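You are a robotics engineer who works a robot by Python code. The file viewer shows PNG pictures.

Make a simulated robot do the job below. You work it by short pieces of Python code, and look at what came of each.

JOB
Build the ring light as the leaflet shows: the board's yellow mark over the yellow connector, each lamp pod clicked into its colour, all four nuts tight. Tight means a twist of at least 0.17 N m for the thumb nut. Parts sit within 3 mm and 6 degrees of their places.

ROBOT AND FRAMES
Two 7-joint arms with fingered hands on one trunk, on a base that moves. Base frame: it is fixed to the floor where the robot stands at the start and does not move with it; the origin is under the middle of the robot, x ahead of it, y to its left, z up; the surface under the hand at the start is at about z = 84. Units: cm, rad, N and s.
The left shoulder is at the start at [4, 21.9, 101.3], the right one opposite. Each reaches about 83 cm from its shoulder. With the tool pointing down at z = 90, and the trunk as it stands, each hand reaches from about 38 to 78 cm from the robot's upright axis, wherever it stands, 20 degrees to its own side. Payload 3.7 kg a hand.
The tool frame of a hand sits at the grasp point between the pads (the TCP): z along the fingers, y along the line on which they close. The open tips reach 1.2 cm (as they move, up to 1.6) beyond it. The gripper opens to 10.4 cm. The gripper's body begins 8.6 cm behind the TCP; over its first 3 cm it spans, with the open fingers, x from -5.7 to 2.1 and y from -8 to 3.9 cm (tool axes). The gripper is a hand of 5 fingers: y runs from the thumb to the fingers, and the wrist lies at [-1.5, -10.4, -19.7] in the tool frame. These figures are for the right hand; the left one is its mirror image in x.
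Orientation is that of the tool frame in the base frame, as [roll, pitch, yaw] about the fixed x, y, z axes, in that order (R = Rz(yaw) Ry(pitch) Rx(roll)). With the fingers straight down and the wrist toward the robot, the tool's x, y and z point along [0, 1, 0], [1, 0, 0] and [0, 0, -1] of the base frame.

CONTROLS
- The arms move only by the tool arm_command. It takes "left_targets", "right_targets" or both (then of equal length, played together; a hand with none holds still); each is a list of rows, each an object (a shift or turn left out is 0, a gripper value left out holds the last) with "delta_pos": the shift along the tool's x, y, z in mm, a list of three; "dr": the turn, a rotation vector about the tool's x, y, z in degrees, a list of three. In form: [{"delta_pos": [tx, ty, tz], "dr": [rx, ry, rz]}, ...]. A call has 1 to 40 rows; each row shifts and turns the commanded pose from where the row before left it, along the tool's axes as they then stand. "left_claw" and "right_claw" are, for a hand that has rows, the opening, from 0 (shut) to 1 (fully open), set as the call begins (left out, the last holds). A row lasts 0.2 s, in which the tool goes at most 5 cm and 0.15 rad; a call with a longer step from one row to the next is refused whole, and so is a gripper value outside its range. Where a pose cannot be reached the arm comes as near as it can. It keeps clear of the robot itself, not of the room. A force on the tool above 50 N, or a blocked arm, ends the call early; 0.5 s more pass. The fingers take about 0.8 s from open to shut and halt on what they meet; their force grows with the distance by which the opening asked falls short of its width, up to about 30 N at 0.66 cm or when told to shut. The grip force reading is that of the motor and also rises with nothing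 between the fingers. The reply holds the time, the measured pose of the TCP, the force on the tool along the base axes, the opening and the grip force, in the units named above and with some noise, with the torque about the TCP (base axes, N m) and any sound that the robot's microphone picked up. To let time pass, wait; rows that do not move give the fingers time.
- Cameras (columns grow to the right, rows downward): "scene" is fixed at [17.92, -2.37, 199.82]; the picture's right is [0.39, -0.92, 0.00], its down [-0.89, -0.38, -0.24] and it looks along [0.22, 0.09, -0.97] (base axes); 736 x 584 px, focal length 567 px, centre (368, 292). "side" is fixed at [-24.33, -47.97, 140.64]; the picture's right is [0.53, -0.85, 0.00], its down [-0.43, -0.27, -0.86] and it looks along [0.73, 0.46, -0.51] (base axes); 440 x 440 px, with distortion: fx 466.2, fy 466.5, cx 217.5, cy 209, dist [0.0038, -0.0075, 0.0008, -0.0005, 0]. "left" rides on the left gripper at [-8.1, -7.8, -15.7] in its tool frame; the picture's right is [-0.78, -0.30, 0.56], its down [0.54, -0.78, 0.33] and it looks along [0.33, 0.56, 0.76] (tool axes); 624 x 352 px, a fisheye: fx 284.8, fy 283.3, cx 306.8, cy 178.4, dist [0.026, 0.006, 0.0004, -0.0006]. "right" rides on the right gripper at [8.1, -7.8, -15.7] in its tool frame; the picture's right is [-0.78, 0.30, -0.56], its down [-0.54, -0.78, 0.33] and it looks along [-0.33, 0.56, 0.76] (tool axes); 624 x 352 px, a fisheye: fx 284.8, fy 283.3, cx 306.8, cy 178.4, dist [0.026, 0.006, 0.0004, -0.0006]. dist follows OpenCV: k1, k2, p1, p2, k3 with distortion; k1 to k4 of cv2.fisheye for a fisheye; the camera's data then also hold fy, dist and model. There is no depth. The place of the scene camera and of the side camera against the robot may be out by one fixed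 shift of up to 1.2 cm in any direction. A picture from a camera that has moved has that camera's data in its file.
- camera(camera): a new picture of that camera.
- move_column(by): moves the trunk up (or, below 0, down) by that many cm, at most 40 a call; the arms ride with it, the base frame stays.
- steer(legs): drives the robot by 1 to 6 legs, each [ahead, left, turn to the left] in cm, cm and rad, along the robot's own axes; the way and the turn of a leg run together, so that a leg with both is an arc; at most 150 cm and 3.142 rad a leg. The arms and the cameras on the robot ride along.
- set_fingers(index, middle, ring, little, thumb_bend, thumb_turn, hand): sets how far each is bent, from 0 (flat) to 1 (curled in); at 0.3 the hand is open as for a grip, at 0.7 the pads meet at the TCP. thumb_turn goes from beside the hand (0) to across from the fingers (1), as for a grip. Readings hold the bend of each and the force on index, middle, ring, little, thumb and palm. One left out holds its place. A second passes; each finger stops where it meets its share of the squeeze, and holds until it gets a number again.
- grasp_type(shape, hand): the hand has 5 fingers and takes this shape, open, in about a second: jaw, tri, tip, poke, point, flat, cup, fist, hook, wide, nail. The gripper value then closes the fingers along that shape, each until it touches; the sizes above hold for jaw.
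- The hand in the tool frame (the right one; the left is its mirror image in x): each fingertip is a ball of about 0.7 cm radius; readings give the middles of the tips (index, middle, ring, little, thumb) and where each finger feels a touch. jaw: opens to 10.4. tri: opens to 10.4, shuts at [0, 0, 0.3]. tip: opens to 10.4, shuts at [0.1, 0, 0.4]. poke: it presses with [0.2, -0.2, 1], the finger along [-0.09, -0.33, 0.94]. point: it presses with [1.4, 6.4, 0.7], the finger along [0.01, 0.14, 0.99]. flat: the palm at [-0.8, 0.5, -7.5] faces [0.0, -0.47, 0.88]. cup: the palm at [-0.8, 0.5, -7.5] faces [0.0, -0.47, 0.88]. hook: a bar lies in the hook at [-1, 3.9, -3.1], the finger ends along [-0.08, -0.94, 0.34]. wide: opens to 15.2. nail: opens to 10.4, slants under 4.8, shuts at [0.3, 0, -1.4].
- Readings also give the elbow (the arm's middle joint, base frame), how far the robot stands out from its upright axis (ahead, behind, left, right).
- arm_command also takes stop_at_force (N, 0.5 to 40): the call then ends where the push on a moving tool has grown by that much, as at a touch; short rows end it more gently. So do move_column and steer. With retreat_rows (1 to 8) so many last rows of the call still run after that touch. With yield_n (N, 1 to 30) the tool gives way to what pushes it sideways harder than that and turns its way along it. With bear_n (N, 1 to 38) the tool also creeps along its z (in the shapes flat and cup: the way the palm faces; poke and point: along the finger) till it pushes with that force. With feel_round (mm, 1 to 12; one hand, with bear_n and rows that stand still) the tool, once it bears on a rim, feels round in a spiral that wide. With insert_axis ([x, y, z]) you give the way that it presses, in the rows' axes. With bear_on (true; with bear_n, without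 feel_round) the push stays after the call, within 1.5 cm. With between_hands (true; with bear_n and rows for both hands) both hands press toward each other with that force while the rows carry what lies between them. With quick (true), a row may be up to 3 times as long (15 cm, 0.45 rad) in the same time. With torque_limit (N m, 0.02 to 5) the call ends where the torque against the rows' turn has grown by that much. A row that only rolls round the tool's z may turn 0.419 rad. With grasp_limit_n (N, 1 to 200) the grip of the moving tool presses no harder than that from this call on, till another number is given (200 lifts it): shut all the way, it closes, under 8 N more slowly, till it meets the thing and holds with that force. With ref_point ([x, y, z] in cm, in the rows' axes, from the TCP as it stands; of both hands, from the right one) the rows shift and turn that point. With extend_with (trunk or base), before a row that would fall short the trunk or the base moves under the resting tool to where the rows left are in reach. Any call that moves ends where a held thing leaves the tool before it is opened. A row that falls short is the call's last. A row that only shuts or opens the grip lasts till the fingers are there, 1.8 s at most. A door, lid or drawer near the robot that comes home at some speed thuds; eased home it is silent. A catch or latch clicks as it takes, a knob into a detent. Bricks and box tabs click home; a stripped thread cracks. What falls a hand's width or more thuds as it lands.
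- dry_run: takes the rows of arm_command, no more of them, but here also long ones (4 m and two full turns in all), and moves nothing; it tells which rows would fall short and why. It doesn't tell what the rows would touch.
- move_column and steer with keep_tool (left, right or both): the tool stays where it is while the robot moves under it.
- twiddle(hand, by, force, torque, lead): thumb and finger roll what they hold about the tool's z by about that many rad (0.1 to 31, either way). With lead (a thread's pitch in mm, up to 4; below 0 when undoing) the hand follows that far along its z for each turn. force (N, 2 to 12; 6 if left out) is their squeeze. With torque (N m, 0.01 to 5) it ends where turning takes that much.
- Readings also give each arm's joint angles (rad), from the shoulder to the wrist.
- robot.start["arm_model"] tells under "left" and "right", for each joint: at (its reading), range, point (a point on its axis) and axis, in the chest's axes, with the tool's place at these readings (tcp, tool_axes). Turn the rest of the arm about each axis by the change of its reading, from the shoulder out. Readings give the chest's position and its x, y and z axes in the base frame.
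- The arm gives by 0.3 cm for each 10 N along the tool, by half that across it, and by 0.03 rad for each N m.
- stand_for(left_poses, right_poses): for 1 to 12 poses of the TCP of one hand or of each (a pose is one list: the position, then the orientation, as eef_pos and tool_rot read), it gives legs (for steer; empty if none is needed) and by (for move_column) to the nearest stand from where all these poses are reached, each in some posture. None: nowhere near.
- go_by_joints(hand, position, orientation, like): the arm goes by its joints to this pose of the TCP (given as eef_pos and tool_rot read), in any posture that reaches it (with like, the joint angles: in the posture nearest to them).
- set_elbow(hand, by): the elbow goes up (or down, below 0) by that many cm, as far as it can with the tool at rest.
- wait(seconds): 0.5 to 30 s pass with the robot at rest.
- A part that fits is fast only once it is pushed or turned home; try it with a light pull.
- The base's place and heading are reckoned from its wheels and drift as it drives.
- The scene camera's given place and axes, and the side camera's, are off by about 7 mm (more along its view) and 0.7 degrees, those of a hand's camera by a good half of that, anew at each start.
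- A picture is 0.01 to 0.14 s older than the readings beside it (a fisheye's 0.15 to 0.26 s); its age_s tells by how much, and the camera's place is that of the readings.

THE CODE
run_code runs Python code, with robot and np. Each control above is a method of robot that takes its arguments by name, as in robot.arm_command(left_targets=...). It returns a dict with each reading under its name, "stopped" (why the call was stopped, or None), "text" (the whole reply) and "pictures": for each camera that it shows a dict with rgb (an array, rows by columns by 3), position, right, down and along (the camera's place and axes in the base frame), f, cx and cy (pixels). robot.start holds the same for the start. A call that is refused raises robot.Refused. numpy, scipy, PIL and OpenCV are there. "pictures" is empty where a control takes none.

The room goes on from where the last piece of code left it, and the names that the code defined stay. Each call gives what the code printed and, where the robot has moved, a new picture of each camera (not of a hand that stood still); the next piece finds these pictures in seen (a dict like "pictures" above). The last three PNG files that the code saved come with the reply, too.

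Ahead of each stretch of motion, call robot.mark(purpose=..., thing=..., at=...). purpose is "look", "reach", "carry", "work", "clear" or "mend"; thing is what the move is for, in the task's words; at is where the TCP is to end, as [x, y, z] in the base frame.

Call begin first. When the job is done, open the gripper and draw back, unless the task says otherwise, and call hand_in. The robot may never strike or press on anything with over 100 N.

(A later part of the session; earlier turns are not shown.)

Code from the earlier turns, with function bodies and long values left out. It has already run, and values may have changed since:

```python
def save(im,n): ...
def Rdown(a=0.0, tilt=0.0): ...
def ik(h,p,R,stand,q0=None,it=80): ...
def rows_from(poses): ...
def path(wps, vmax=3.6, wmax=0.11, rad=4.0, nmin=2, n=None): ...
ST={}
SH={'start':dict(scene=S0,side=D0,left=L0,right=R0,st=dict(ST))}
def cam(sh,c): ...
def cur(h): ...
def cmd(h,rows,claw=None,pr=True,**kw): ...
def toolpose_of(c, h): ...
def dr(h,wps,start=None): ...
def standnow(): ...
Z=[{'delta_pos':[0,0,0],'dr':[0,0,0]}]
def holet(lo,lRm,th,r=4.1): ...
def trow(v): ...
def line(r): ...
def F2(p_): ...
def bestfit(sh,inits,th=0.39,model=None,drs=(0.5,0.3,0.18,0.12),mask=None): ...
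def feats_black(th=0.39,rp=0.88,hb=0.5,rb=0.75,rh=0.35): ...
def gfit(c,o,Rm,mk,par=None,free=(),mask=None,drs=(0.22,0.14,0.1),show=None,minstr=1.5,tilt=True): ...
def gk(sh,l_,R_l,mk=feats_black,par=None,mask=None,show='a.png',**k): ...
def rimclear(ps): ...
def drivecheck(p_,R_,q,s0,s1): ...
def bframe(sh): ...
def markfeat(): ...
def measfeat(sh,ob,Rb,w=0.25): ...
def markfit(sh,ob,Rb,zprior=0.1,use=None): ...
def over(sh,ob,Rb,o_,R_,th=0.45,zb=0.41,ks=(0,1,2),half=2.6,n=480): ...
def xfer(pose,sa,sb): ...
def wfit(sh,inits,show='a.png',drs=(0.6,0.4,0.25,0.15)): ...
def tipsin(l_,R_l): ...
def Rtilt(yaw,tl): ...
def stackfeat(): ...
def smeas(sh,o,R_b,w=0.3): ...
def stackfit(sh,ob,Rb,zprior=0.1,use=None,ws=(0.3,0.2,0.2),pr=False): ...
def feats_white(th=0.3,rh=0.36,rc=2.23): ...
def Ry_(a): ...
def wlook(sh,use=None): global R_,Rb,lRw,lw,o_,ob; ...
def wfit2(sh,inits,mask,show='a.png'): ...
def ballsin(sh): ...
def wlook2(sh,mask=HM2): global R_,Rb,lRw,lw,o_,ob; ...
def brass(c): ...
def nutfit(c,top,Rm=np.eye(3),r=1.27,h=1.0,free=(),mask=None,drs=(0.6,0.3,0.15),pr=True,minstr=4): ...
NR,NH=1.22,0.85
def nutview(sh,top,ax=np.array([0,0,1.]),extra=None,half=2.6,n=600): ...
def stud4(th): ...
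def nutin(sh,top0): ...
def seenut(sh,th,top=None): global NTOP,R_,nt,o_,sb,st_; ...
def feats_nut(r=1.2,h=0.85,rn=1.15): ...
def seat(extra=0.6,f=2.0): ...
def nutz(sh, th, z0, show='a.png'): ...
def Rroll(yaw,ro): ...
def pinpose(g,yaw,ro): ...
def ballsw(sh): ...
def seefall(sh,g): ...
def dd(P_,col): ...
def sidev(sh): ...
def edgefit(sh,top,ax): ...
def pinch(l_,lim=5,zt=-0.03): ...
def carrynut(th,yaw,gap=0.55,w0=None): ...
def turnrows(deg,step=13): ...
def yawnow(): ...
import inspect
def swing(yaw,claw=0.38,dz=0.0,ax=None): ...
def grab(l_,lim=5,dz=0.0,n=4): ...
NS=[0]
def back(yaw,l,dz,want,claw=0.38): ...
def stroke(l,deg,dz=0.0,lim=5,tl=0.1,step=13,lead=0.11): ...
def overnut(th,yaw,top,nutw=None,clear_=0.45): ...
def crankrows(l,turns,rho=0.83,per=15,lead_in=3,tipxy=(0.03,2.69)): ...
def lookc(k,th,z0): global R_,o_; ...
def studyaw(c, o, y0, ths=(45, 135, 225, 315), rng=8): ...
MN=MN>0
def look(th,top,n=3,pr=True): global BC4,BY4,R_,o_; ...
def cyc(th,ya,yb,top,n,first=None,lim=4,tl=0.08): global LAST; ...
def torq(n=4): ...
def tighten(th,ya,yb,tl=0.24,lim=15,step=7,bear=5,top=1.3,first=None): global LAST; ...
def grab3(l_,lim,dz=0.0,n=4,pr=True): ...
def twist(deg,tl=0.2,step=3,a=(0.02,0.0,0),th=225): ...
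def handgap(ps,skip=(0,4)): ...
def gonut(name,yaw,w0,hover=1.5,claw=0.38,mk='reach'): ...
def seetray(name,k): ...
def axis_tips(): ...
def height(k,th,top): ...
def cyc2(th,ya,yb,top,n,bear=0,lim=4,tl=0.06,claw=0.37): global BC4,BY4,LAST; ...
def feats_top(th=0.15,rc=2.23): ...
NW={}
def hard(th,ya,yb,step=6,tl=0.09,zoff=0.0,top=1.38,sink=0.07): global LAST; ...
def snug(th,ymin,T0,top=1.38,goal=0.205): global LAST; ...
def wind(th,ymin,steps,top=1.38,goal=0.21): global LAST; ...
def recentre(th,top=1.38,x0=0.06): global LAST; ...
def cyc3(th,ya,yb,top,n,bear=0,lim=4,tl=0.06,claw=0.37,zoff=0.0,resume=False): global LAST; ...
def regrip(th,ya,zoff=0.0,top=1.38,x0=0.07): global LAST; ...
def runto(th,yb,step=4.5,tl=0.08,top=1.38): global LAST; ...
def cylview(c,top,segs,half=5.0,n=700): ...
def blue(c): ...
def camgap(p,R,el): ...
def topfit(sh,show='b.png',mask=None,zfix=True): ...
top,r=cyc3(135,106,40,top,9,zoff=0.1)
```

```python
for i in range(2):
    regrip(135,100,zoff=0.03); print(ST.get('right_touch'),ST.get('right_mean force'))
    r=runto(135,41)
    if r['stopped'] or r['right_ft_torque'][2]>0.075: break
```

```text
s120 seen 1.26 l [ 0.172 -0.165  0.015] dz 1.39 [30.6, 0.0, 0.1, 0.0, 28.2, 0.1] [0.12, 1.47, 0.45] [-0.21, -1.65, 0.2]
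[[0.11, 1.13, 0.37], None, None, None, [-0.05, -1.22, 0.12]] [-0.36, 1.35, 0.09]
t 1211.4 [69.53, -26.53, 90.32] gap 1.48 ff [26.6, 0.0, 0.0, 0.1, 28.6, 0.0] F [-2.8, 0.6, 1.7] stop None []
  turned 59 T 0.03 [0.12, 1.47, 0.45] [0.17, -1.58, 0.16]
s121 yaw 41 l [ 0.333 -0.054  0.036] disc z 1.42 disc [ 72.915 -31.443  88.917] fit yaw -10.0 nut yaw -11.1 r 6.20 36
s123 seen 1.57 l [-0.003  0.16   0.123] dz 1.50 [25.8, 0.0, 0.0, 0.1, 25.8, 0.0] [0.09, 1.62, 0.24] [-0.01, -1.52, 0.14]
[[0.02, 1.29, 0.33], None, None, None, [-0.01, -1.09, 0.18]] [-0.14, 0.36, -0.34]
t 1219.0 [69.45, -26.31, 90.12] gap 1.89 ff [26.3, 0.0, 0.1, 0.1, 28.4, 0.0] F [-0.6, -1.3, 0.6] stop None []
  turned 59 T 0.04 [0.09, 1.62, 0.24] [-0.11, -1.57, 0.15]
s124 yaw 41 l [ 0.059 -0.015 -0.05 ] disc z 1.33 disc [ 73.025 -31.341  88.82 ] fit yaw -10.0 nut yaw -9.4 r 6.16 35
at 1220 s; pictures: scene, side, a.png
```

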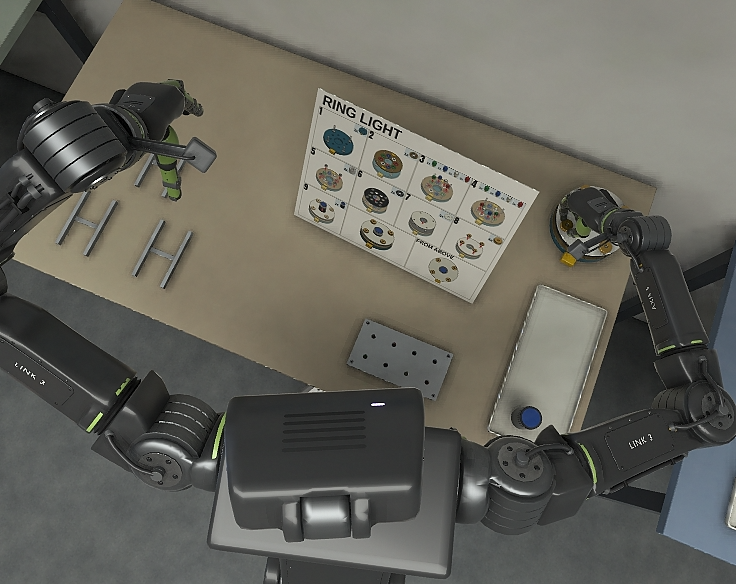

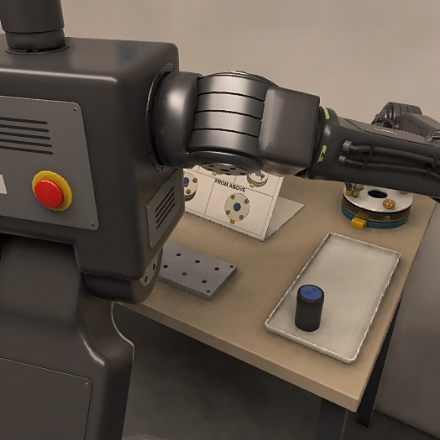

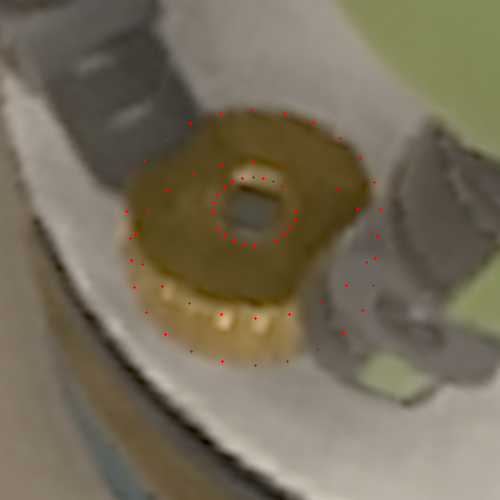

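```python
for i in range(2):
    regrip(135,100,zoff=0.03); print(ST.get('right_touch'),ST.get('right_mean force'))
    r=runto(135,41,step=3.5)
    if r['stopped'] or r['right_ft_torque'][2]>0.075: break
```

```text
s126 seen 1.24 l [ 0.084 -0.076 -0.004] dz 1.38 [28.5, 0.1, 0.0, 0.1, 26.6, 0.1] [0.04, 1.5, 0.45] [0.0, -1.63, 0.21]
[[0.02, 1.16, 0.45], None, None, None, [-0.01, -1.26, 0.25]] [0.03, 0.72, -0.03]
t 1231.2 [69.35, -26.41, 90.26] gap 1.68 ff [29.4, 0.0, 0.0, 0.0, 28.3, 0.0] F [-0.5, 1.1, 0.5] stop stopped in row 15 (right hand): the torque grew by the amount asked; the commanded pose is now the measured one []
  turned 46 T 0.1 [0.07, 1.41, 0.38] [0.0, -1.63, 0.21]
s127 yaw 54 l [ 0.069 -0.071  0.019] disc z 1.40 disc [ 72.999 -31.346  88.861] fit yaw -10.0 nut yaw -9.3 r 6.11 34
at 1231 s; pictures: scene, right, side, a.png
```

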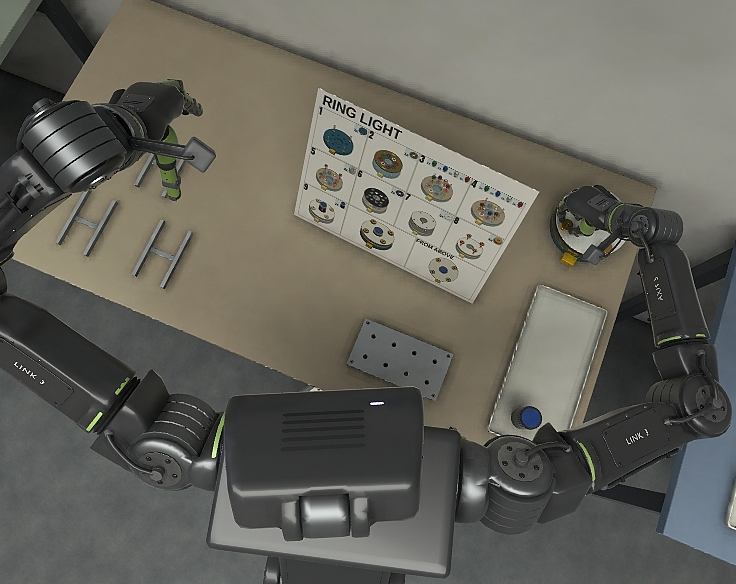

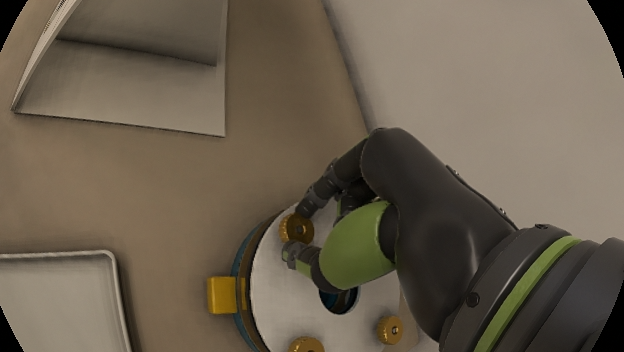

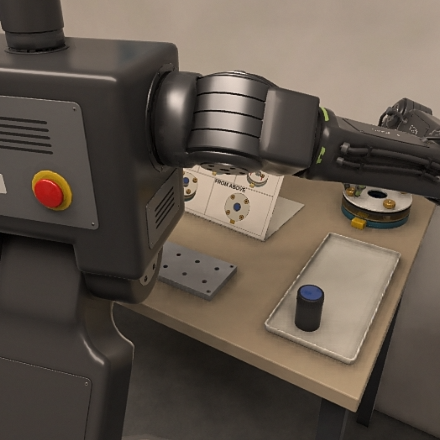

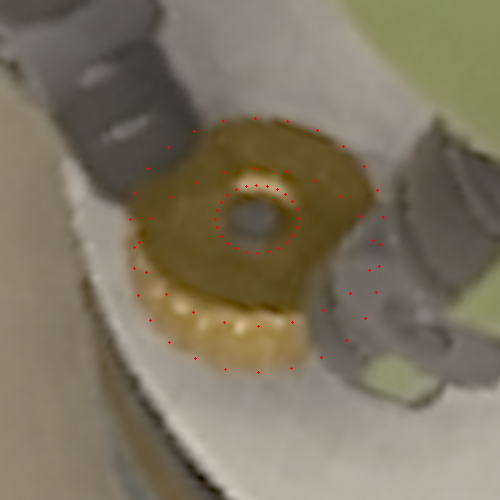

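```python
regrip(135,96,zoff=0.03); print(ST.get('right_touch'),ST.get('right_mean force'))
T=wind(135,40,[(12,1.5),(13,2),(12,2),(10,2),(9,2)],goal=0.225)
```

```text
s129 seen 1.25 l [-0.309 -0.206  0.004] dz 1.38 [30.2, 0.0, 0.1, 0.0, 26.7, 0.0] [0.26, 1.25, 0.36] [-0.28, -1.65, 0.13]
Traceback (most recent call last):
  File "code325", line 1, in <module>
    regrip(135,96,zoff=0.03); print(ST.get('right_touch'),ST.get('right_mean force'))
    ~~~~~~^^^^^^^^^^^^^^^^^^
  File "code308", line 9, in regrip
    k,l,dz=look(th,top,n=3,pr=False); print(k,'seen %.2f'%h,'l',l,'dz %.2f'%dz,ff,r['right_fingertips'][0],r['right_fingertips'][4]); LAST=(l,dz); assert abs(l[0]-x0)<0.2 and min(ff[0],ff[4])>18
                                                                                                                                                          ^^^^^^^^^^^^^^^^^^^^^^^^^^^^^^^^^^^^^^^^
AssertionError
at 1235 s; pictures: scene, right, side
```

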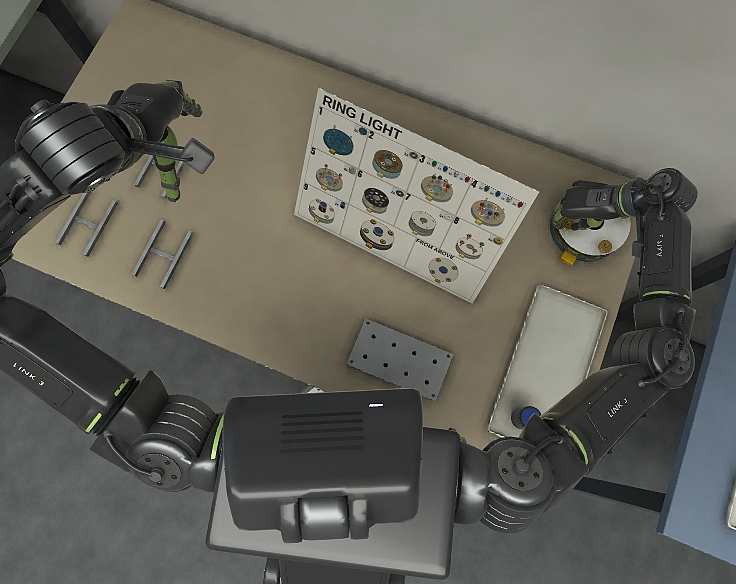

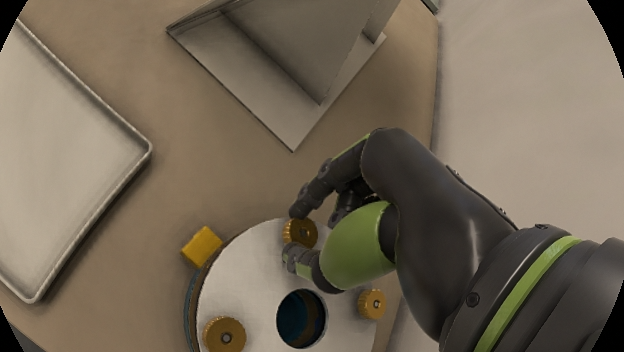

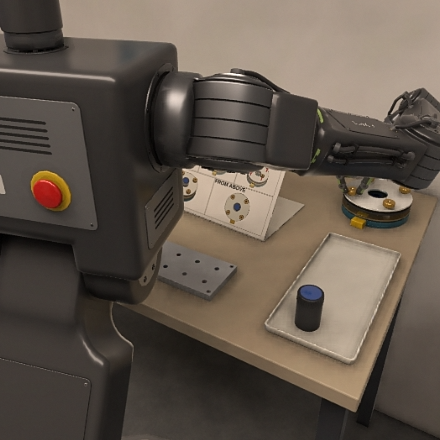

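```python
LAST=(np.array([-0.25,-0.15,0]),1.42)
recentre(135,x0=0.06)
save(nutview('s%d'%NS[0],LAST[0],half=2.5,n=500),'a.png')
```

```text
s130 yaw 96 l [0.205 0.042 0.128] disc z 1.51 disc [ 73.65  -31.394  88.758] fit yaw -10.0 nut yaw -5.7 r 6.45 7
Traceback (most recent call last):
  File "code326", line 2, in <module>
    recentre(135,x0=0.06)
    ~~~~~~~~^^^^^^^^^^^^^
  File "code300", line 5, in recentre
    k,l,dz=look(th,top,n=4); p,R=cur('right'); NW[th]=(p+R@l)[:2]
           ~~~~^^^^^^^^^^^^
AssertionError
at 1238 s; pictures: scene, right, side
```

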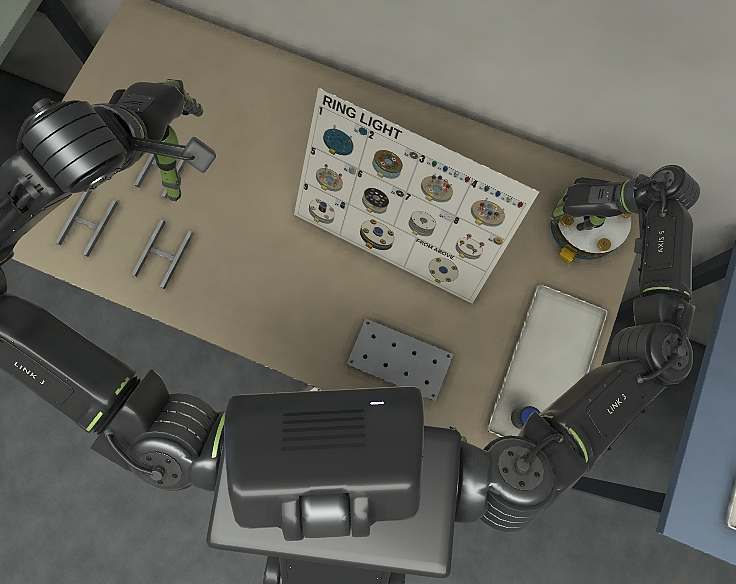

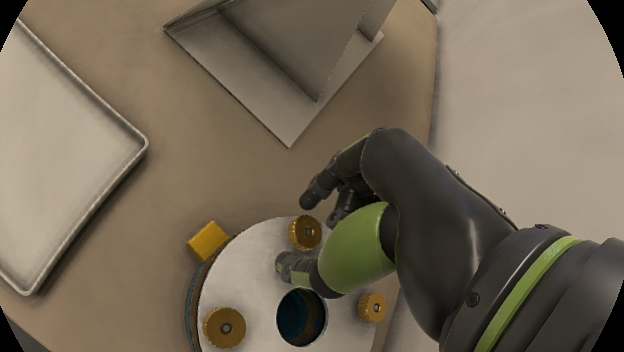

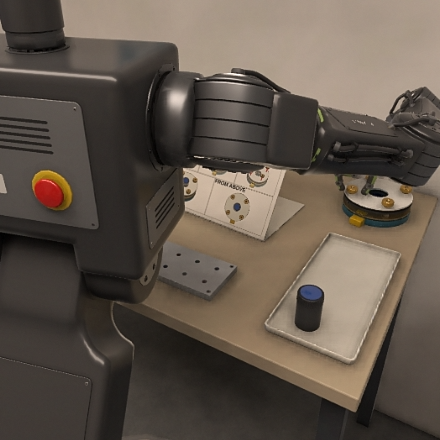

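```python
k='s130'; c=cam(k,'right'); BC4=np.array([73.65,-31.35,86.22]); BY4=-15
o_,R_=topfit(k,show='b.png'); pc,Rc=toolpose_of(SH[k]['right'],'right')
for th in (135,225,45):
    g=holet(o_,R_,th,6.2); t_,Rm,pp,e=nutfit(c,np.r_[g[:2],o_[2]+1.38],r=NR,h=NH,mask=MN,drs=(0.7,0.5,0.3,0.15),pr=False); v=(t_-o_)[:2]
    print(th,t_,'yaw %.1f r %.2f'%((np.degrees(np.arctan2(v[1],v[0]))-th+180)%360-180,np.linalg.norm(v)),len(e),Rc.T@(t_-pc))
    if th==135: l=Rc.T@(t_-pc); save(nutview(k,l,half=3,n=600),'a.png')
print(ST['right_fingertips'][0],ST['right_fingertips'][4],ST.get('right_touch'))
```

```text
top [ 73.649 -31.394  88.756] 0.013 86 99
135 [ 70.428 -26.171  90.136] yaw -13.3 r 6.14 33 [-0.678  0.187  0.15 ]
225 [ 68.298 -34.606  90.136] yaw -14.0 r 6.24 44 [ 2.298 -7.988  0.168]
45 [ 78.933 -28.302  90.136] yaw -14.7 r 6.12 48 [-8.922 -2.797  0.147]
[0.04, 2.48, 0.42] [-0.06, -2.52, 0.28] None
at 1238 s; pictures: b.png, a.png
```

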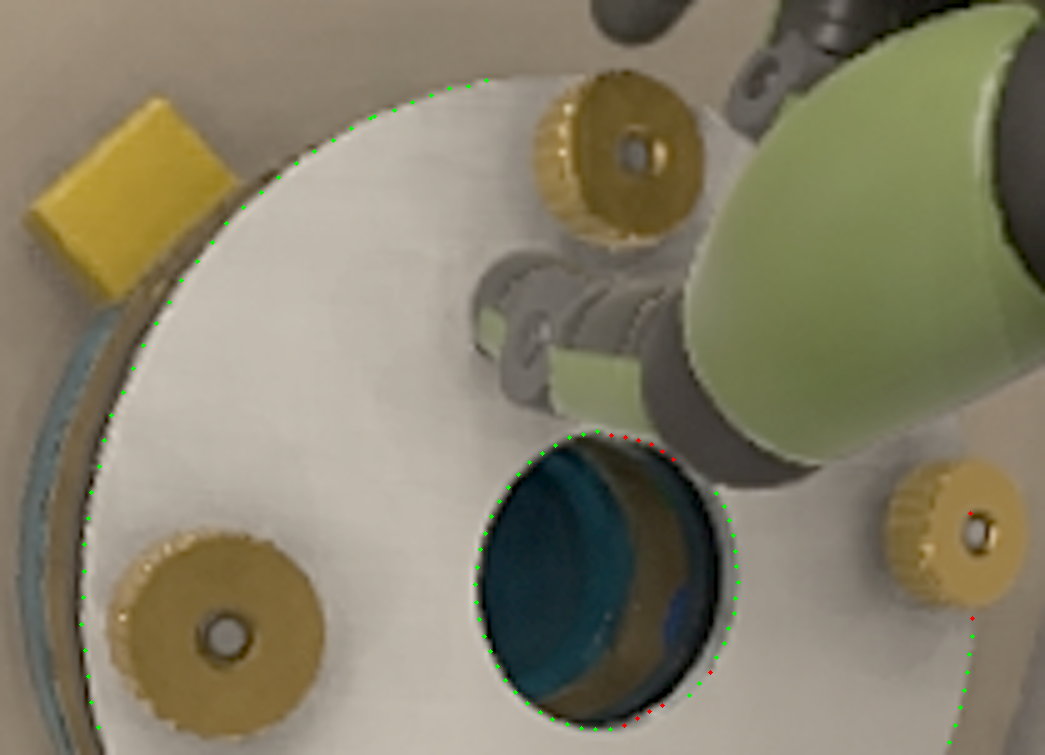

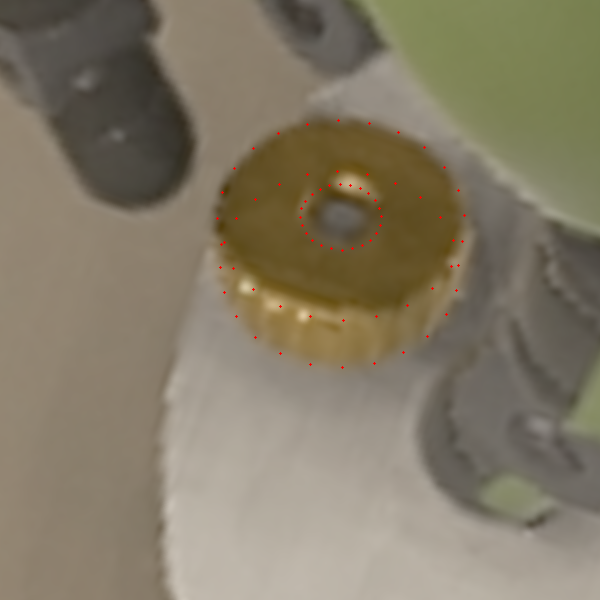

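```python
BC4=np.array([73.6,-31.38,86.22]); BY4=-13.9
p,R=cur('right'); d=np.array([l[0]-0.06,l[1],0.05]); robot.mark(purpose='mend',thing='thumb nut',at=[float(v) for v in p+R@d])
r=cmd('right',[trow(d*0.5)]*2+Z*2,pr=False); line(r)
k,l,dz=look(135,1.38,n=4); d=np.array([l[0]-0.06,l[1],float(np.clip(dz-1.45,-0.2,0.2))])
p,R=cur('right'); robot.mark(purpose='work',thing='thumb nut',at=[float(v) for v in p+R@d])
r=cmd('right',([trow(d)] if np.linalg.norm(d)>0.1 else [])+Z*4,claw=0.0,grasp_limit_n=5,pr=False); line(r); print(r['right_fingertips'][0],r['right_fingertips'][4],r.get('right_touch'))
k,l,dz=look(135,1.38,n=4); LAST=(l,dz); NW[135]=(cur('right')[0]+cur('right')[1]@l)[:2]; save(nutview(k,l,half=2.5,n=500),'a.png')
```

```text
t 1238.9 [70.38, -26.14, 90.32] gap 3.45 ff [0.0, 0.0, 0.0, 0.0, 0.0, 0.0] F [0.21, -0.31, 0.03] stop None []
s131 yaw 96 l [-0.001 -0.049  0.053] disc z 1.43 disc [ 73.743 -31.438  88.729] fit yaw -13.9 nut yaw -13.3 r 6.13 34
t 1240.7 [70.36, -26.09, 90.3] gap 1.94 ff [5.7, 0.1, 0.1, 0.0, 3.9, 0.1] F [-0.37, 0.84, -0.12] stop None []
[-0.02, 1.68, 0.37] [0.02, -1.75, 0.27] [[-0.05, 1.15, 0.39], None, None, None, [-0.01, -1.24, 0.23]]
s132 yaw 96 l [-0.103 -0.015  0.14 ] disc z 1.52 disc [ 73.743 -31.359  88.372] fit yaw -13.9 nut yaw -13.4 r 6.15 33
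at 1241 s; pictures: scene, right, side, a.png
```

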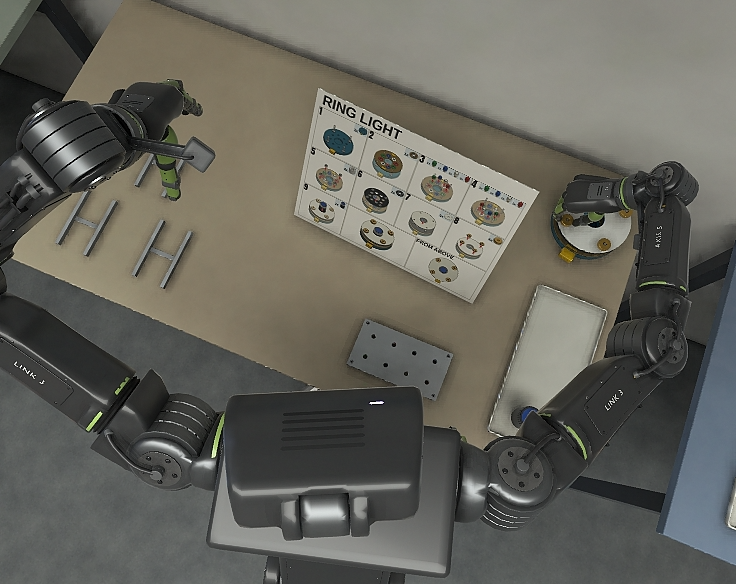

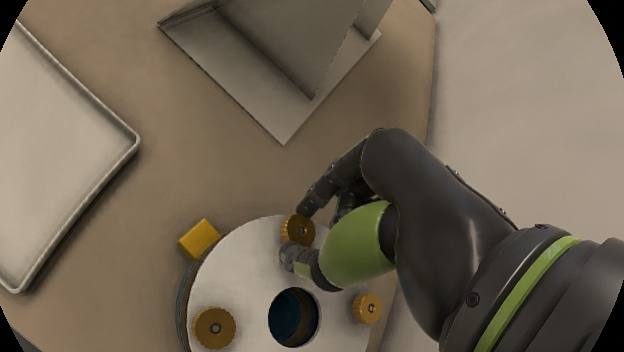

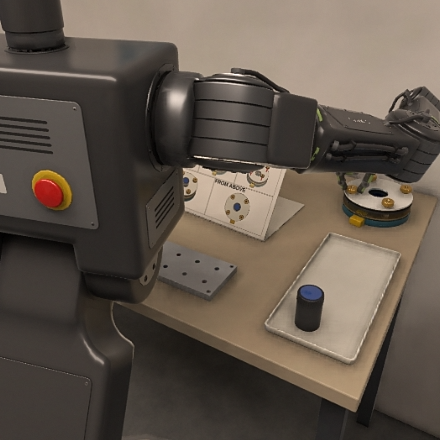

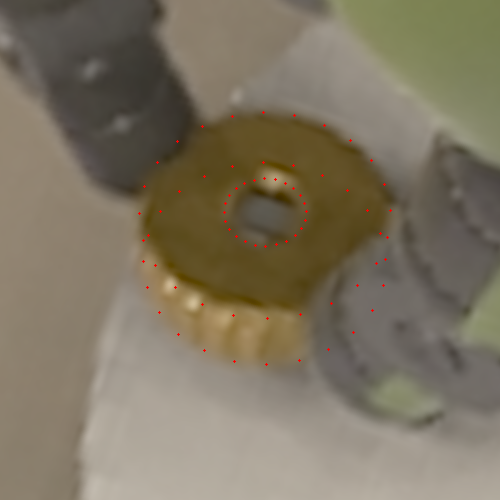

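```python
r=cmd('right',Z+[trow([-0.16,-0.03,0.02])]+Z,claw=0.3,pr=False); line(r)
k,l,dz=look(135,1.38,n=4); x_=l[0]+0.5*(l[2]-0.05); print('x',x_)
assert -0.02<x_<0.2
r=cmd('right',Z*5,claw=0.0,grasp_limit_n=200,pr=False); line(r); print(r['right_fingertips'][0],r['right_fingertips'][4],r.get('right_touch'))
k,l,dz=look(135,1.38,n=4); LAST=(l,dz); save(nutview(k,l,half=2.5,n=500),'a.png')
if -0.05<l[0]+0.5*(l[2]-0.05)<0.22: T=wind(135,42,[(10,1.5),(10,1.5),(12,2),(10,2),(9,2)],goal=0.225)
```

```text
t 1242.4 [70.65, -26.29, 90.31] gap 2.97 ff [0.0, 0.0, 0.1, 0.0, 0.1, 0.0] F [0.0, 0.3, 0.1] stop None []
s133 yaw 96 l [0.154 0.186 0.099] disc z 1.48 disc [ 73.691 -31.355  88.858] fit yaw -13.9 nut yaw -13.8 r 6.15 37
x 0.17900579180702914
t 1244.3 [70.69, -26.27, 90.29] gap 1.75 ff [28.0, 0.0, 0.1, 0.0, 26.9, 0.0] F [0.29, 1.08, 0.01] stop None []
[-0.04, 1.67, 0.38] [0.11, -1.48, 0.25] [[0.05, 1.35, 0.36], None, None, None, [-0.08, -1.07, 0.17]]
s134 yaw 96 l [0.197 0.134 0.09 ] disc z 1.47 disc [ 73.693 -31.363  88.826] fit yaw -13.9 nut yaw -13.7 r 6.14 38
+10.0 yaw 85.8 [0.03, 0.09] mean 0.060 tips x 0.1 -0.05 ff 27.7 [-2.86, 0.2, 0.63] l [0.156 0.106] dz 1.45 disc [ 73.757 -31.359] -13.9  []
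+10.0 yaw 76.2 [0.15, 0.17] mean 0.160 tips x 0.07 0.1 ff 26.3 [1.11, -0.48, -1.87] l [0.171 0.066] dz 1.52 disc [ 73.679 -31.194] -13.9  []
+12.0 yaw 64.0 [0.24, 0.24, 0.25, 0.22] mean 0.237 tips x 0.07 0.1 ff 28.8 [0.43, 1.95, -0.93] l [0.163 0.057] dz 1.46 disc [ 73.68  -31.328] -13.9  []
at 1253 s; pictures: scene, right, side, a.png
```

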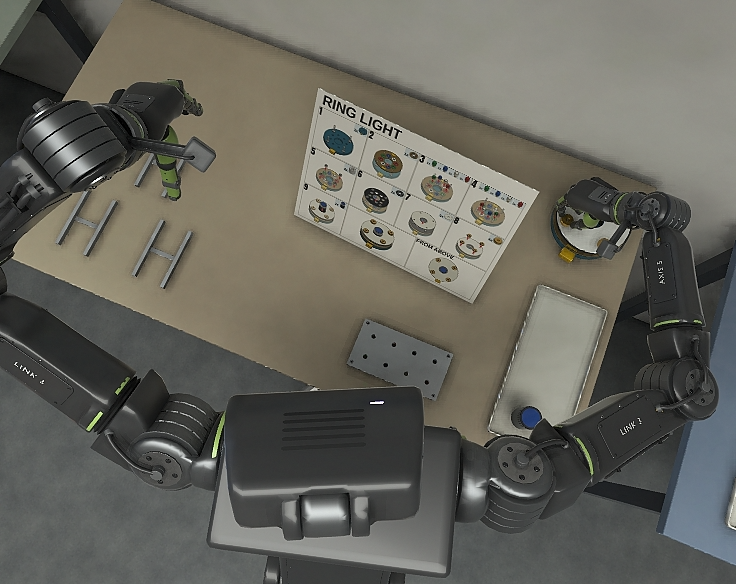

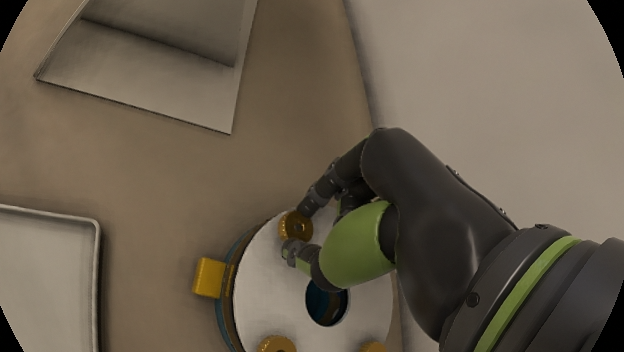

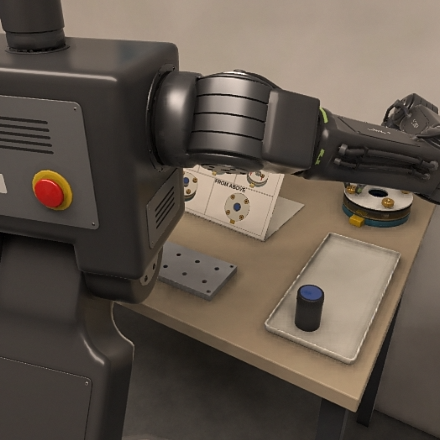

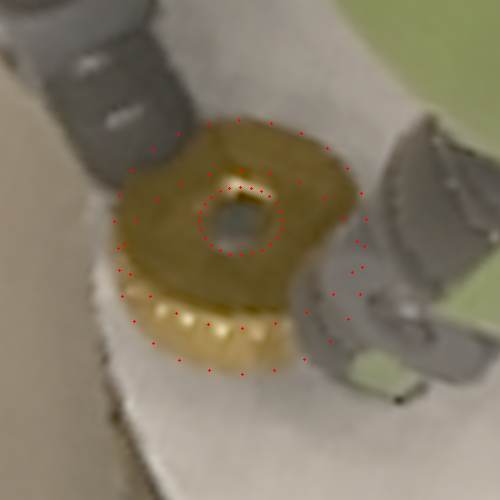

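```python
BC4=np.array([73.65,-31.35,86.22]); BY4=-13.9
p,R=cur('right')
for th in (225,45,315):
    g=np.r_[stud4(th)[:2],90.25]; out=[]
    for y_ in (10,20,30,40,50,60,70,80,90):
        t=dr('right',[(p+[0,0,2.5],R),(g+[0,0,2.5],Rdown(55)),(g,Rdown(y_))]); q,err,mg,pts=ik('right',g,Rdown(y_),standnow(),q0=ST['right_joint angles'])
        out.append('%d:%s/%.1f'%(y_,'ok' if t.startswith('every') else 'NO',camgap(g,Rdown(y_),pts[3])))
    print(th,g,' '.join(out))
```

```text
225 [ 68.341 -34.553  90.25 ] 10:ok/10.4 20:ok/10.3 30:ok/10.7 40:ok/10.7 50:ok/10.3 60:ok/9.4 70:ok/8.2 80:ok/7.0 90:ok/6.1
45 [ 78.959 -28.147  90.25 ] 10:ok/10.7 20:ok/10.7 30:ok/10.7 40:ok/10.5 50:ok/9.6 60:ok/7.9 70:NO/6.6 80:NO/6.1 90:NO/6.0
315 [ 76.853 -36.659  90.25 ] 10:ok/10.7 20:ok/10.7 30:ok/10.6 40:ok/10.0 50:ok/8.7 60:ok/6.8 70:NO/6.2 80:NO/6.0 90:NO/6.2
at 1253 s; pictures: scene, side
```

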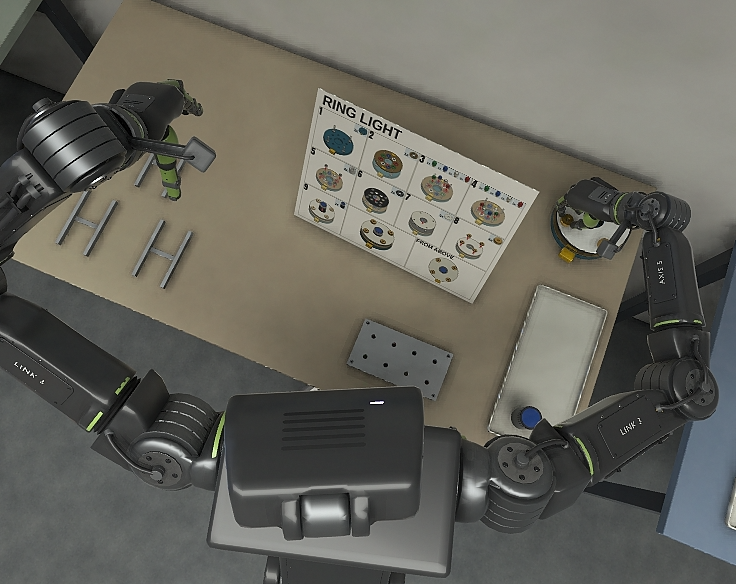

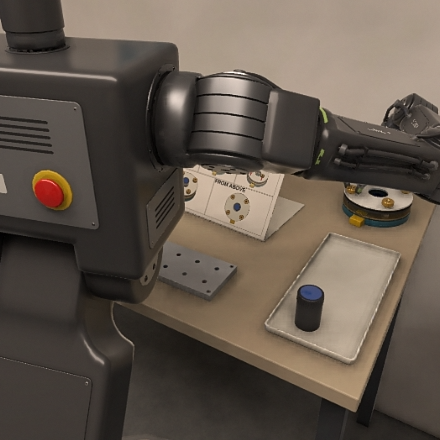

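```python
def hop(th,yaw):
    global LAST
    p,R=cur('right'); Rt=Rdown(yaw); pt=np.r_[stud4(th)[:2],90.35]-Rt@[0.08,0,0]
    w=[(p+[0,0,2.6],R),(pt+[0,0,2.4],Rt),(pt,Rt)]; ps=path([(p,R)]+w,vmax=2.2,wmax=0.12,rad=1.0); hg=handgap(ps); t=robot.dry_run(right_targets=rows_from(ps))['text'].split('\n')[0]; print(len(ps),hg,t)
    assert hg['leaf']>2.5 and t.startswith('every')
    robot.mark(purpose='reach',thing='thumb nut',at=[float(v) for v in pt])
    r=cmd('right',Z*2+rows_from(ps)+Z,claw=0.38,grasp_limit_n=200,pr=False); line(r); print(r.get('right_touch'))
def gripc(th,x0=0.1):
    global LAST
    for i in range(3):
        k,l,dz=look(th,1.38,n=4); x_=l[0]+0.5*(l[2]-0.07); d=np.array([x_-x0,l[1],float(np.clip(dz-1.45,-0.3,0.3))])
        if abs(d[0])<0.11 and abs(d[1])<0.25 and abs(d[2])<0.17: break
        cmd('right',[trow(d)]+Z*2,pr=False)
    else: raise Exception('not centred')
    p,R=cur('right'); robot.mark(purpose='work',thing='thumb nut',at=[float(v) for v in p])
    r=cmd('right',Z*6,claw=0.0,grasp_limit_n=200,pr=False); line(r); print(r['right_fingertips'][0],r['right_fingertips'][4],r.get('right_touch'))
    k,l,dz=look(th,1.38,n=3); LAST=(l,dz); return -0.05<l[0]+0.5*(l[2]-0.07)<0.26
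hop(225,76)
if gripc(225): T=wind(225,38,[(10,1.5),(10,1.5),(7,1.5),(6,1.5),(5,1.5)],goal=0.2)
```

```text
10 {'table': 6.5, 'stack': 0.4, 'studs': 0.5, 'conn': 4.4, 'tray': 10.8, 'lens': 28.8, 'leaf': 11.9, 'wall': 12.9} every row is in reach
t 1256.1 [68.4, -34.62, 90.32] gap 3.91 ff [0.0, 0.0, 0.0, 0.0, 0.1, 0.0] F [0.4, 0.0, -0.4] stop None []
None
s138 yaw 76 l [ 0.066 -0.03   0.284] disc z 1.66 disc [ 73.759 -31.211  88.681] fit yaw -13.9 nut yaw -13.7 r 6.24 34
s139 yaw 76 l [ 0.038 -0.052  0.11 ] disc z 1.49 disc [ 73.631 -31.294  88.687] fit yaw -13.9 nut yaw -13.6 r 6.21 34
t 1259.0 [68.28, -34.64, 90.24] gap 1.56 ff [26.6, 0.0, 0.0, 0.0, 26.1, 0.0] F [-1.18, 0.47, 0.07] stop None []
[0.01, 1.61, 0.36] [-0.01, -1.6, 0.3] [[-0.15, 1.19, 0.42], None, None, None, [-0.05, -1.27, 0.28]]
s140 yaw 76 l [-0.097 -0.038  0.107] disc z 1.49 disc [ 73.759 -31.41   88.745] fit yaw -13.9 nut yaw -13.7 r 6.22 33
at 1259 s; pictures: scene, right, side
```

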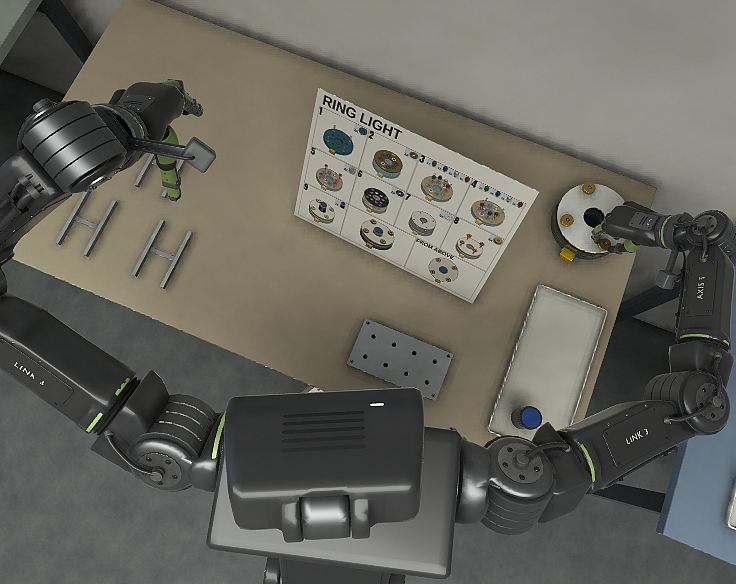

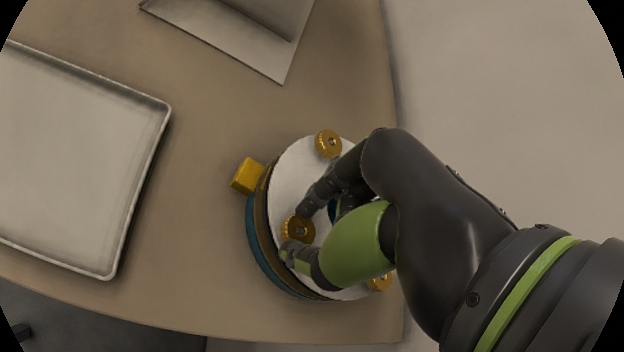

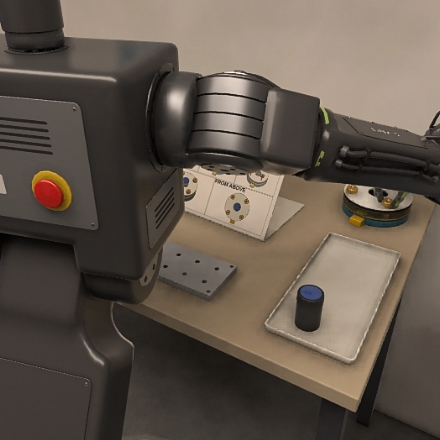

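```python
r=cmd('right',Z+[trow([-0.21,-0.03,0.03])]+Z*2,claw=0.31,pr=False); line(r)
if gripc(225,x0=0.14): T=wind(225,38,[(10,1.5),(10,1.5),(7,1.5),(6,1.5),(5,1.5)],goal=0.2)
```

```text
t 1260.7 [68.46, -34.74, 90.37] gap 3.16 ff [0.0, 0.0, 0.0, 0.0, 0.1, 0.0] F [0.12, 0.23, 0.07] stop None []
s141 yaw 76 l [ 0.177 -0.005  0.114] disc z 1.49 disc [ 73.668 -31.456  88.787] fit yaw -13.9 nut yaw -13.8 r 6.18 34
t 1262.8 [68.54, -34.85, 90.25] gap 1.45 ff [26.7, 0.1, 0.0, 0.1, 26.0, 0.1] F [2.04, -0.09, 0.08] stop None []
[-0.02, 1.62, 0.43] [-0.01, -1.61, 0.2] [[0.08, 1.19, 0.41], None, None, None, [0.12, -1.15, 0.21]]
s142 yaw 75 l [ 0.329 -0.008  0.113] disc z 1.49 disc [ 73.704 -31.283  88.781] fit yaw -13.9 nut yaw -13.7 r 6.20 37
at 1263 s; pictures: scene, right, side
```

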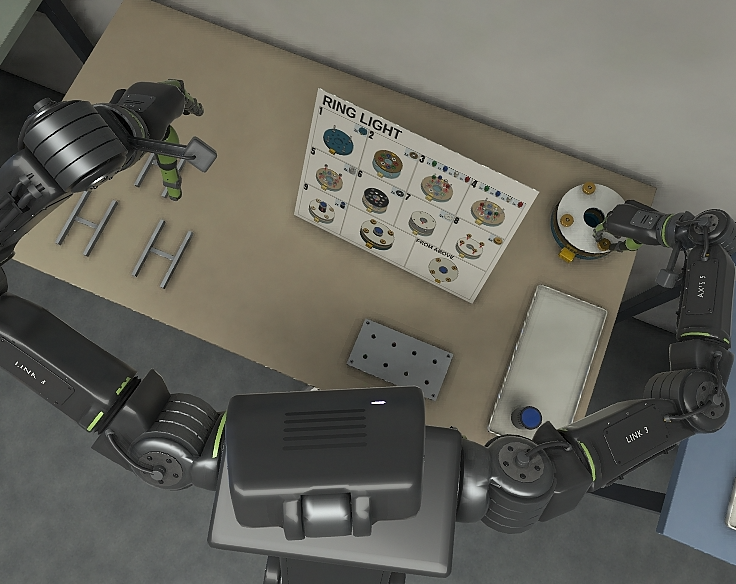

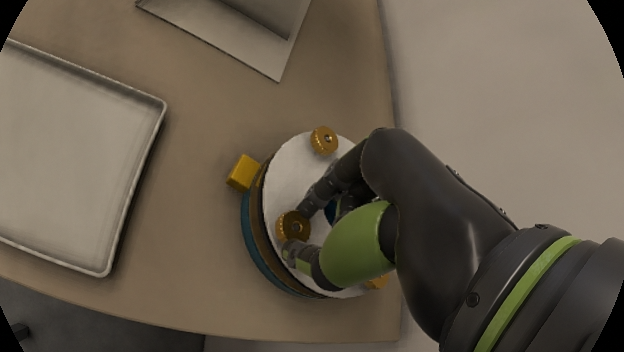

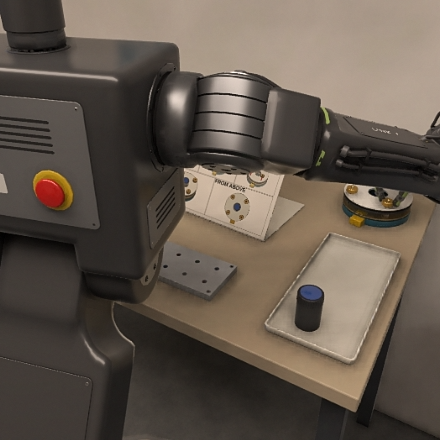

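```python
r=cmd('right',[trow([0.08,0,0])]*2+Z*2,pr=False); line(r); print(r['right_fingertips'][0],r['right_fingertips'][4],r.get('right_touch'))
k,l,dz=look(225,1.38,n=3); LAST=(l,dz)
if -0.03<l[0]+0.5*(l[2]-0.07)<0.26: T=wind(225,38,[(10,1.5),(10,1.5),(7,1.5),(6,1.5),(5,1.5)],goal=0.2)
```

```text
t 1263.7 [68.53, -34.83, 90.23] gap 1.45 ff [26.4, 0.0, 0.0, 0.0, 26.8, 0.0] F [4.03, -2.21, 0.09] stop None []
[-0.02, 1.62, 0.43] [-0.13, -1.67, 0.16] [[0.09, 1.21, 0.39], None, None, None, [0.14, -1.08, 0.23]]
s143 yaw 75 l [0.315 0.001 0.115] disc z 1.49 disc [ 73.715 -31.27   88.752] fit yaw -13.9 nut yaw -13.8 r 6.21 37
at 1264 s; pictures: scene, side
```

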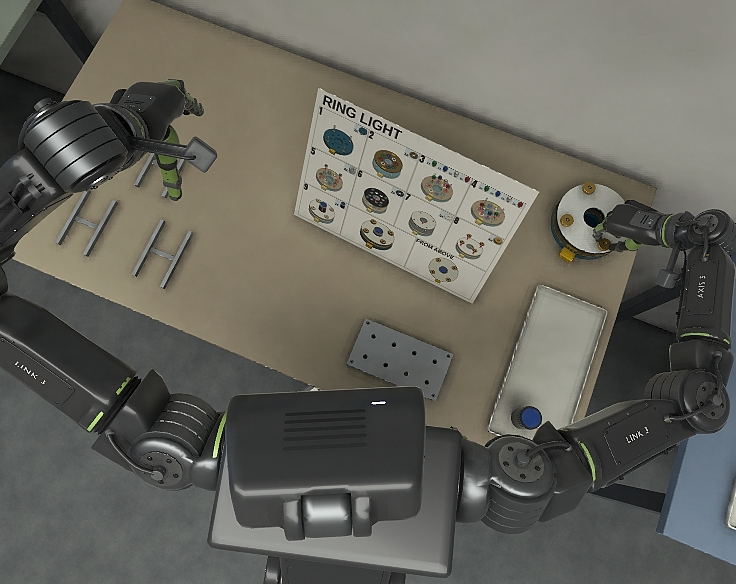

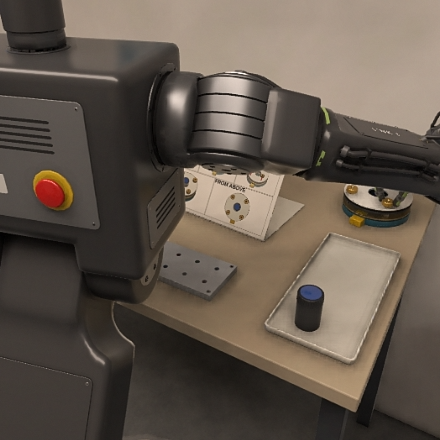

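```python
r=cmd('right',Z+[trow([-0.06,0,0])]+Z*2,claw=0.31,pr=False); line(r)
k,l,dz=look(225,1.38,n=4); d=np.array([l[0]-0.11,l[1],0.0])
r=cmd('right',([trow(d)] if abs(d[0])>0.06 else [])+Z*3,claw=0.0,grasp_limit_n=7.5,pr=False); line(r)
r=cmd('right',Z*4,claw=0.0,grasp_limit_n=200,pr=False); line(r); print(r['right_fingertips'][0],r['right_fingertips'][4],r.get('right_touch'))
k,l,dz=look(225,1.38,n=3); LAST=(l,dz)
if -0.03<l[0]+0.5*(l[2]-0.07)<0.26: T=wind(225,38,[(10,1.5),(10,1.5),(7,1.5),(6,1.5),(5,1.5)],goal=0.2)
```

```text
t 1266.2 [68.42, -34.63, 90.24] gap 3.19 ff [0.1, 0.0, 0.1, 0.0, 0.0, 0.0] F [0.25, 0.04, 0.24] stop None []
s144 yaw 75 l [0.066 0.018 0.092] disc z 1.47 disc [ 73.759 -31.372  88.735] fit yaw -13.9 nut yaw -14.0 r 6.19 35
t 1268.1 [68.43, -34.59, 90.26] gap 1.98 ff [7.7, 0.1, 0.0, 0.1, 6.6, 0.0] F [0.19, 0.21, 0.17] stop None []
t 1269.0 [68.45, -34.64, 90.24] gap 1.71 ff [27.0, 0.2, 0.1, 0.0, 26.4, 0.0] F [0.82, 0.52, -0.01] stop None []
[-0.05, 1.62, 0.38] [0.23, -1.58, 0.17] [[0.09, 1.35, 0.39], None, None, None, [0.09, -1.14, 0.2]]
s145 yaw 75 l [0.097 0.036 0.125] disc z 1.51 disc [ 73.685 -31.295  88.809] fit yaw -13.9 nut yaw -13.8 r 6.18 35
+10.0 yaw 65.6 [0.02, 0.03] mean 0.025 tips x -0.05 -0.06 ff 27.1 [-0.7, 1.51, 0.5] l [ 0.019 -0.011] dz 1.44 disc [ 73.634 -31.54 ] -13.9  []
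+10.0 yaw 55.8 [0.11, 0.2] mean 0.155 tips x 0.07 -0.26 ff 28.0 [-3.21, 0.56, 0.93] l [ 0.03  -0.062] dz 1.39 disc [ 73.559 -31.464] -13.9  []
+7.0 yaw 49.8 [0.32, 0.35, 0.41, 0.34] mean 0.355 tips x 0.07 -0.11 ff 30.7 [0.5, -0.47, 0.6] l [ 0.034 -0.061] dz 1.38 disc [ 73.553 -31.332] -13.9 stopped in row 6 (right hand): the torque grew by the amount asked; the commanded pose is now the measured one []
at 1277 s; pictures: scene, right, side, a.png
```

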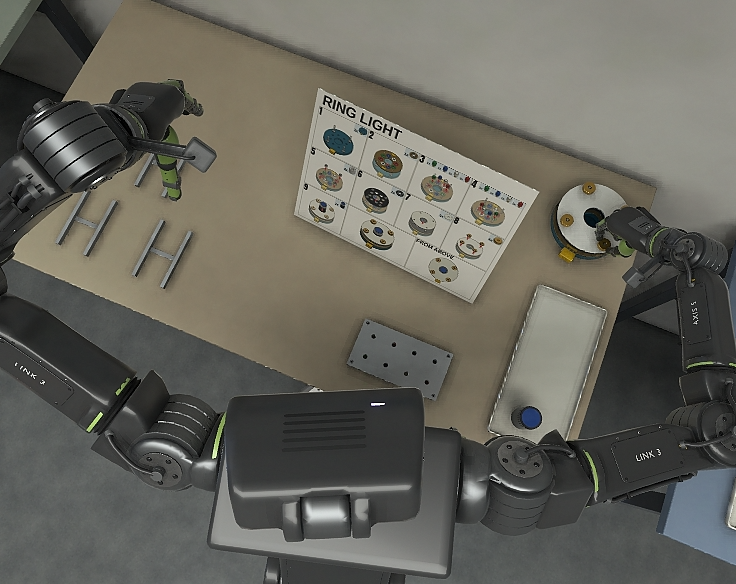

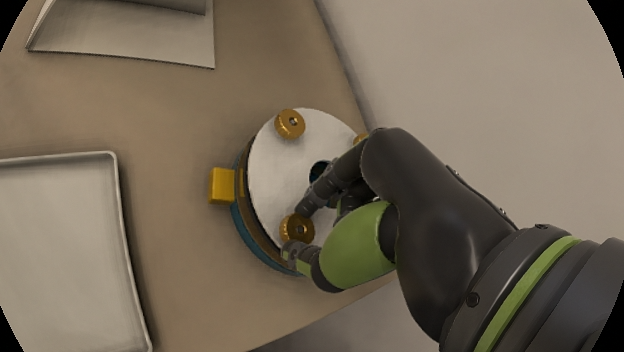

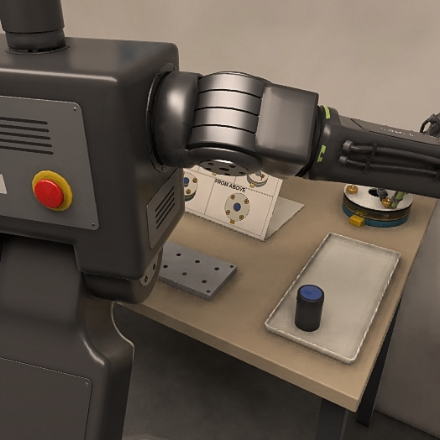

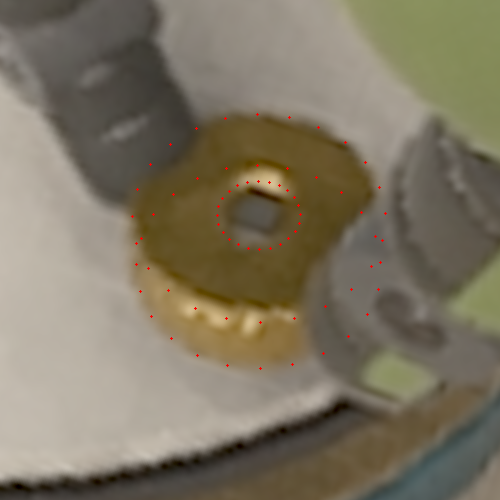

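```python
BC4=np.array([73.65,-31.35,86.22])
hop(45,54)
k,l,dz=look(45,1.38,n=4); d=np.array([l[0]+0.5*(l[2]-0.07)-0.11,l[1],float(np.clip(dz-1.45,-0.3,0.3))])
p,R=cur('right'); robot.mark(purpose='work',thing='thumb nut',at=[float(v) for v in p+R@d])
r=cmd('right',([trow(d)] if np.abs(d).max()>0.07 else [])+Z*4,claw=0.0,grasp_limit_n=7.5,pr=False); line(r)
k,l,dz=look(45,1.38,n=3); LAST=(l,dz); print(ST['right_joint angles'],ST.get("right joints allow a turn about the tool's z of"))
```

```text
12 {'table': 6.4, 'stack': 0.3, 'studs': 0.6, 'conn': 5.1, 'tray': 9.8, 'lens': 26.5, 'leaf': 12.3, 'wall': 4.5} every row is in reach
t 1281.0 [79.08, -28.23, 90.38] gap 3.96 ff [0.1, 0.0, 0.0, 0.0, 0.0, 0.0] F [0.9, 0.8, 0.0] stop None []
None
s149 yaw 53 l [ 0.034 -0.076  0.161] disc z 1.54 disc [ 73.674 -31.291  88.753] fit yaw -13.9 nut yaw -14.7 r 6.12 34
t 1282.6 [79.03, -28.21, 90.22] gap 2.02 ff [8.0, 0.0, 0.0, 0.0, 6.3, 0.0] F [0.27, 0.69, 0.08] stop None []
s150 yaw 54 l [ 0.053 -0.019  0.024] disc z 1.40 disc [ 73.865 -31.215  88.642] fit yaw -13.9 nut yaw -14.5 r 6.07 35
[1.171, 0.747, -0.984, 0.597, -1.436, 1.119, 2.101] [0.524, 0.0]
at 1283 s; pictures: scene, right, side
```

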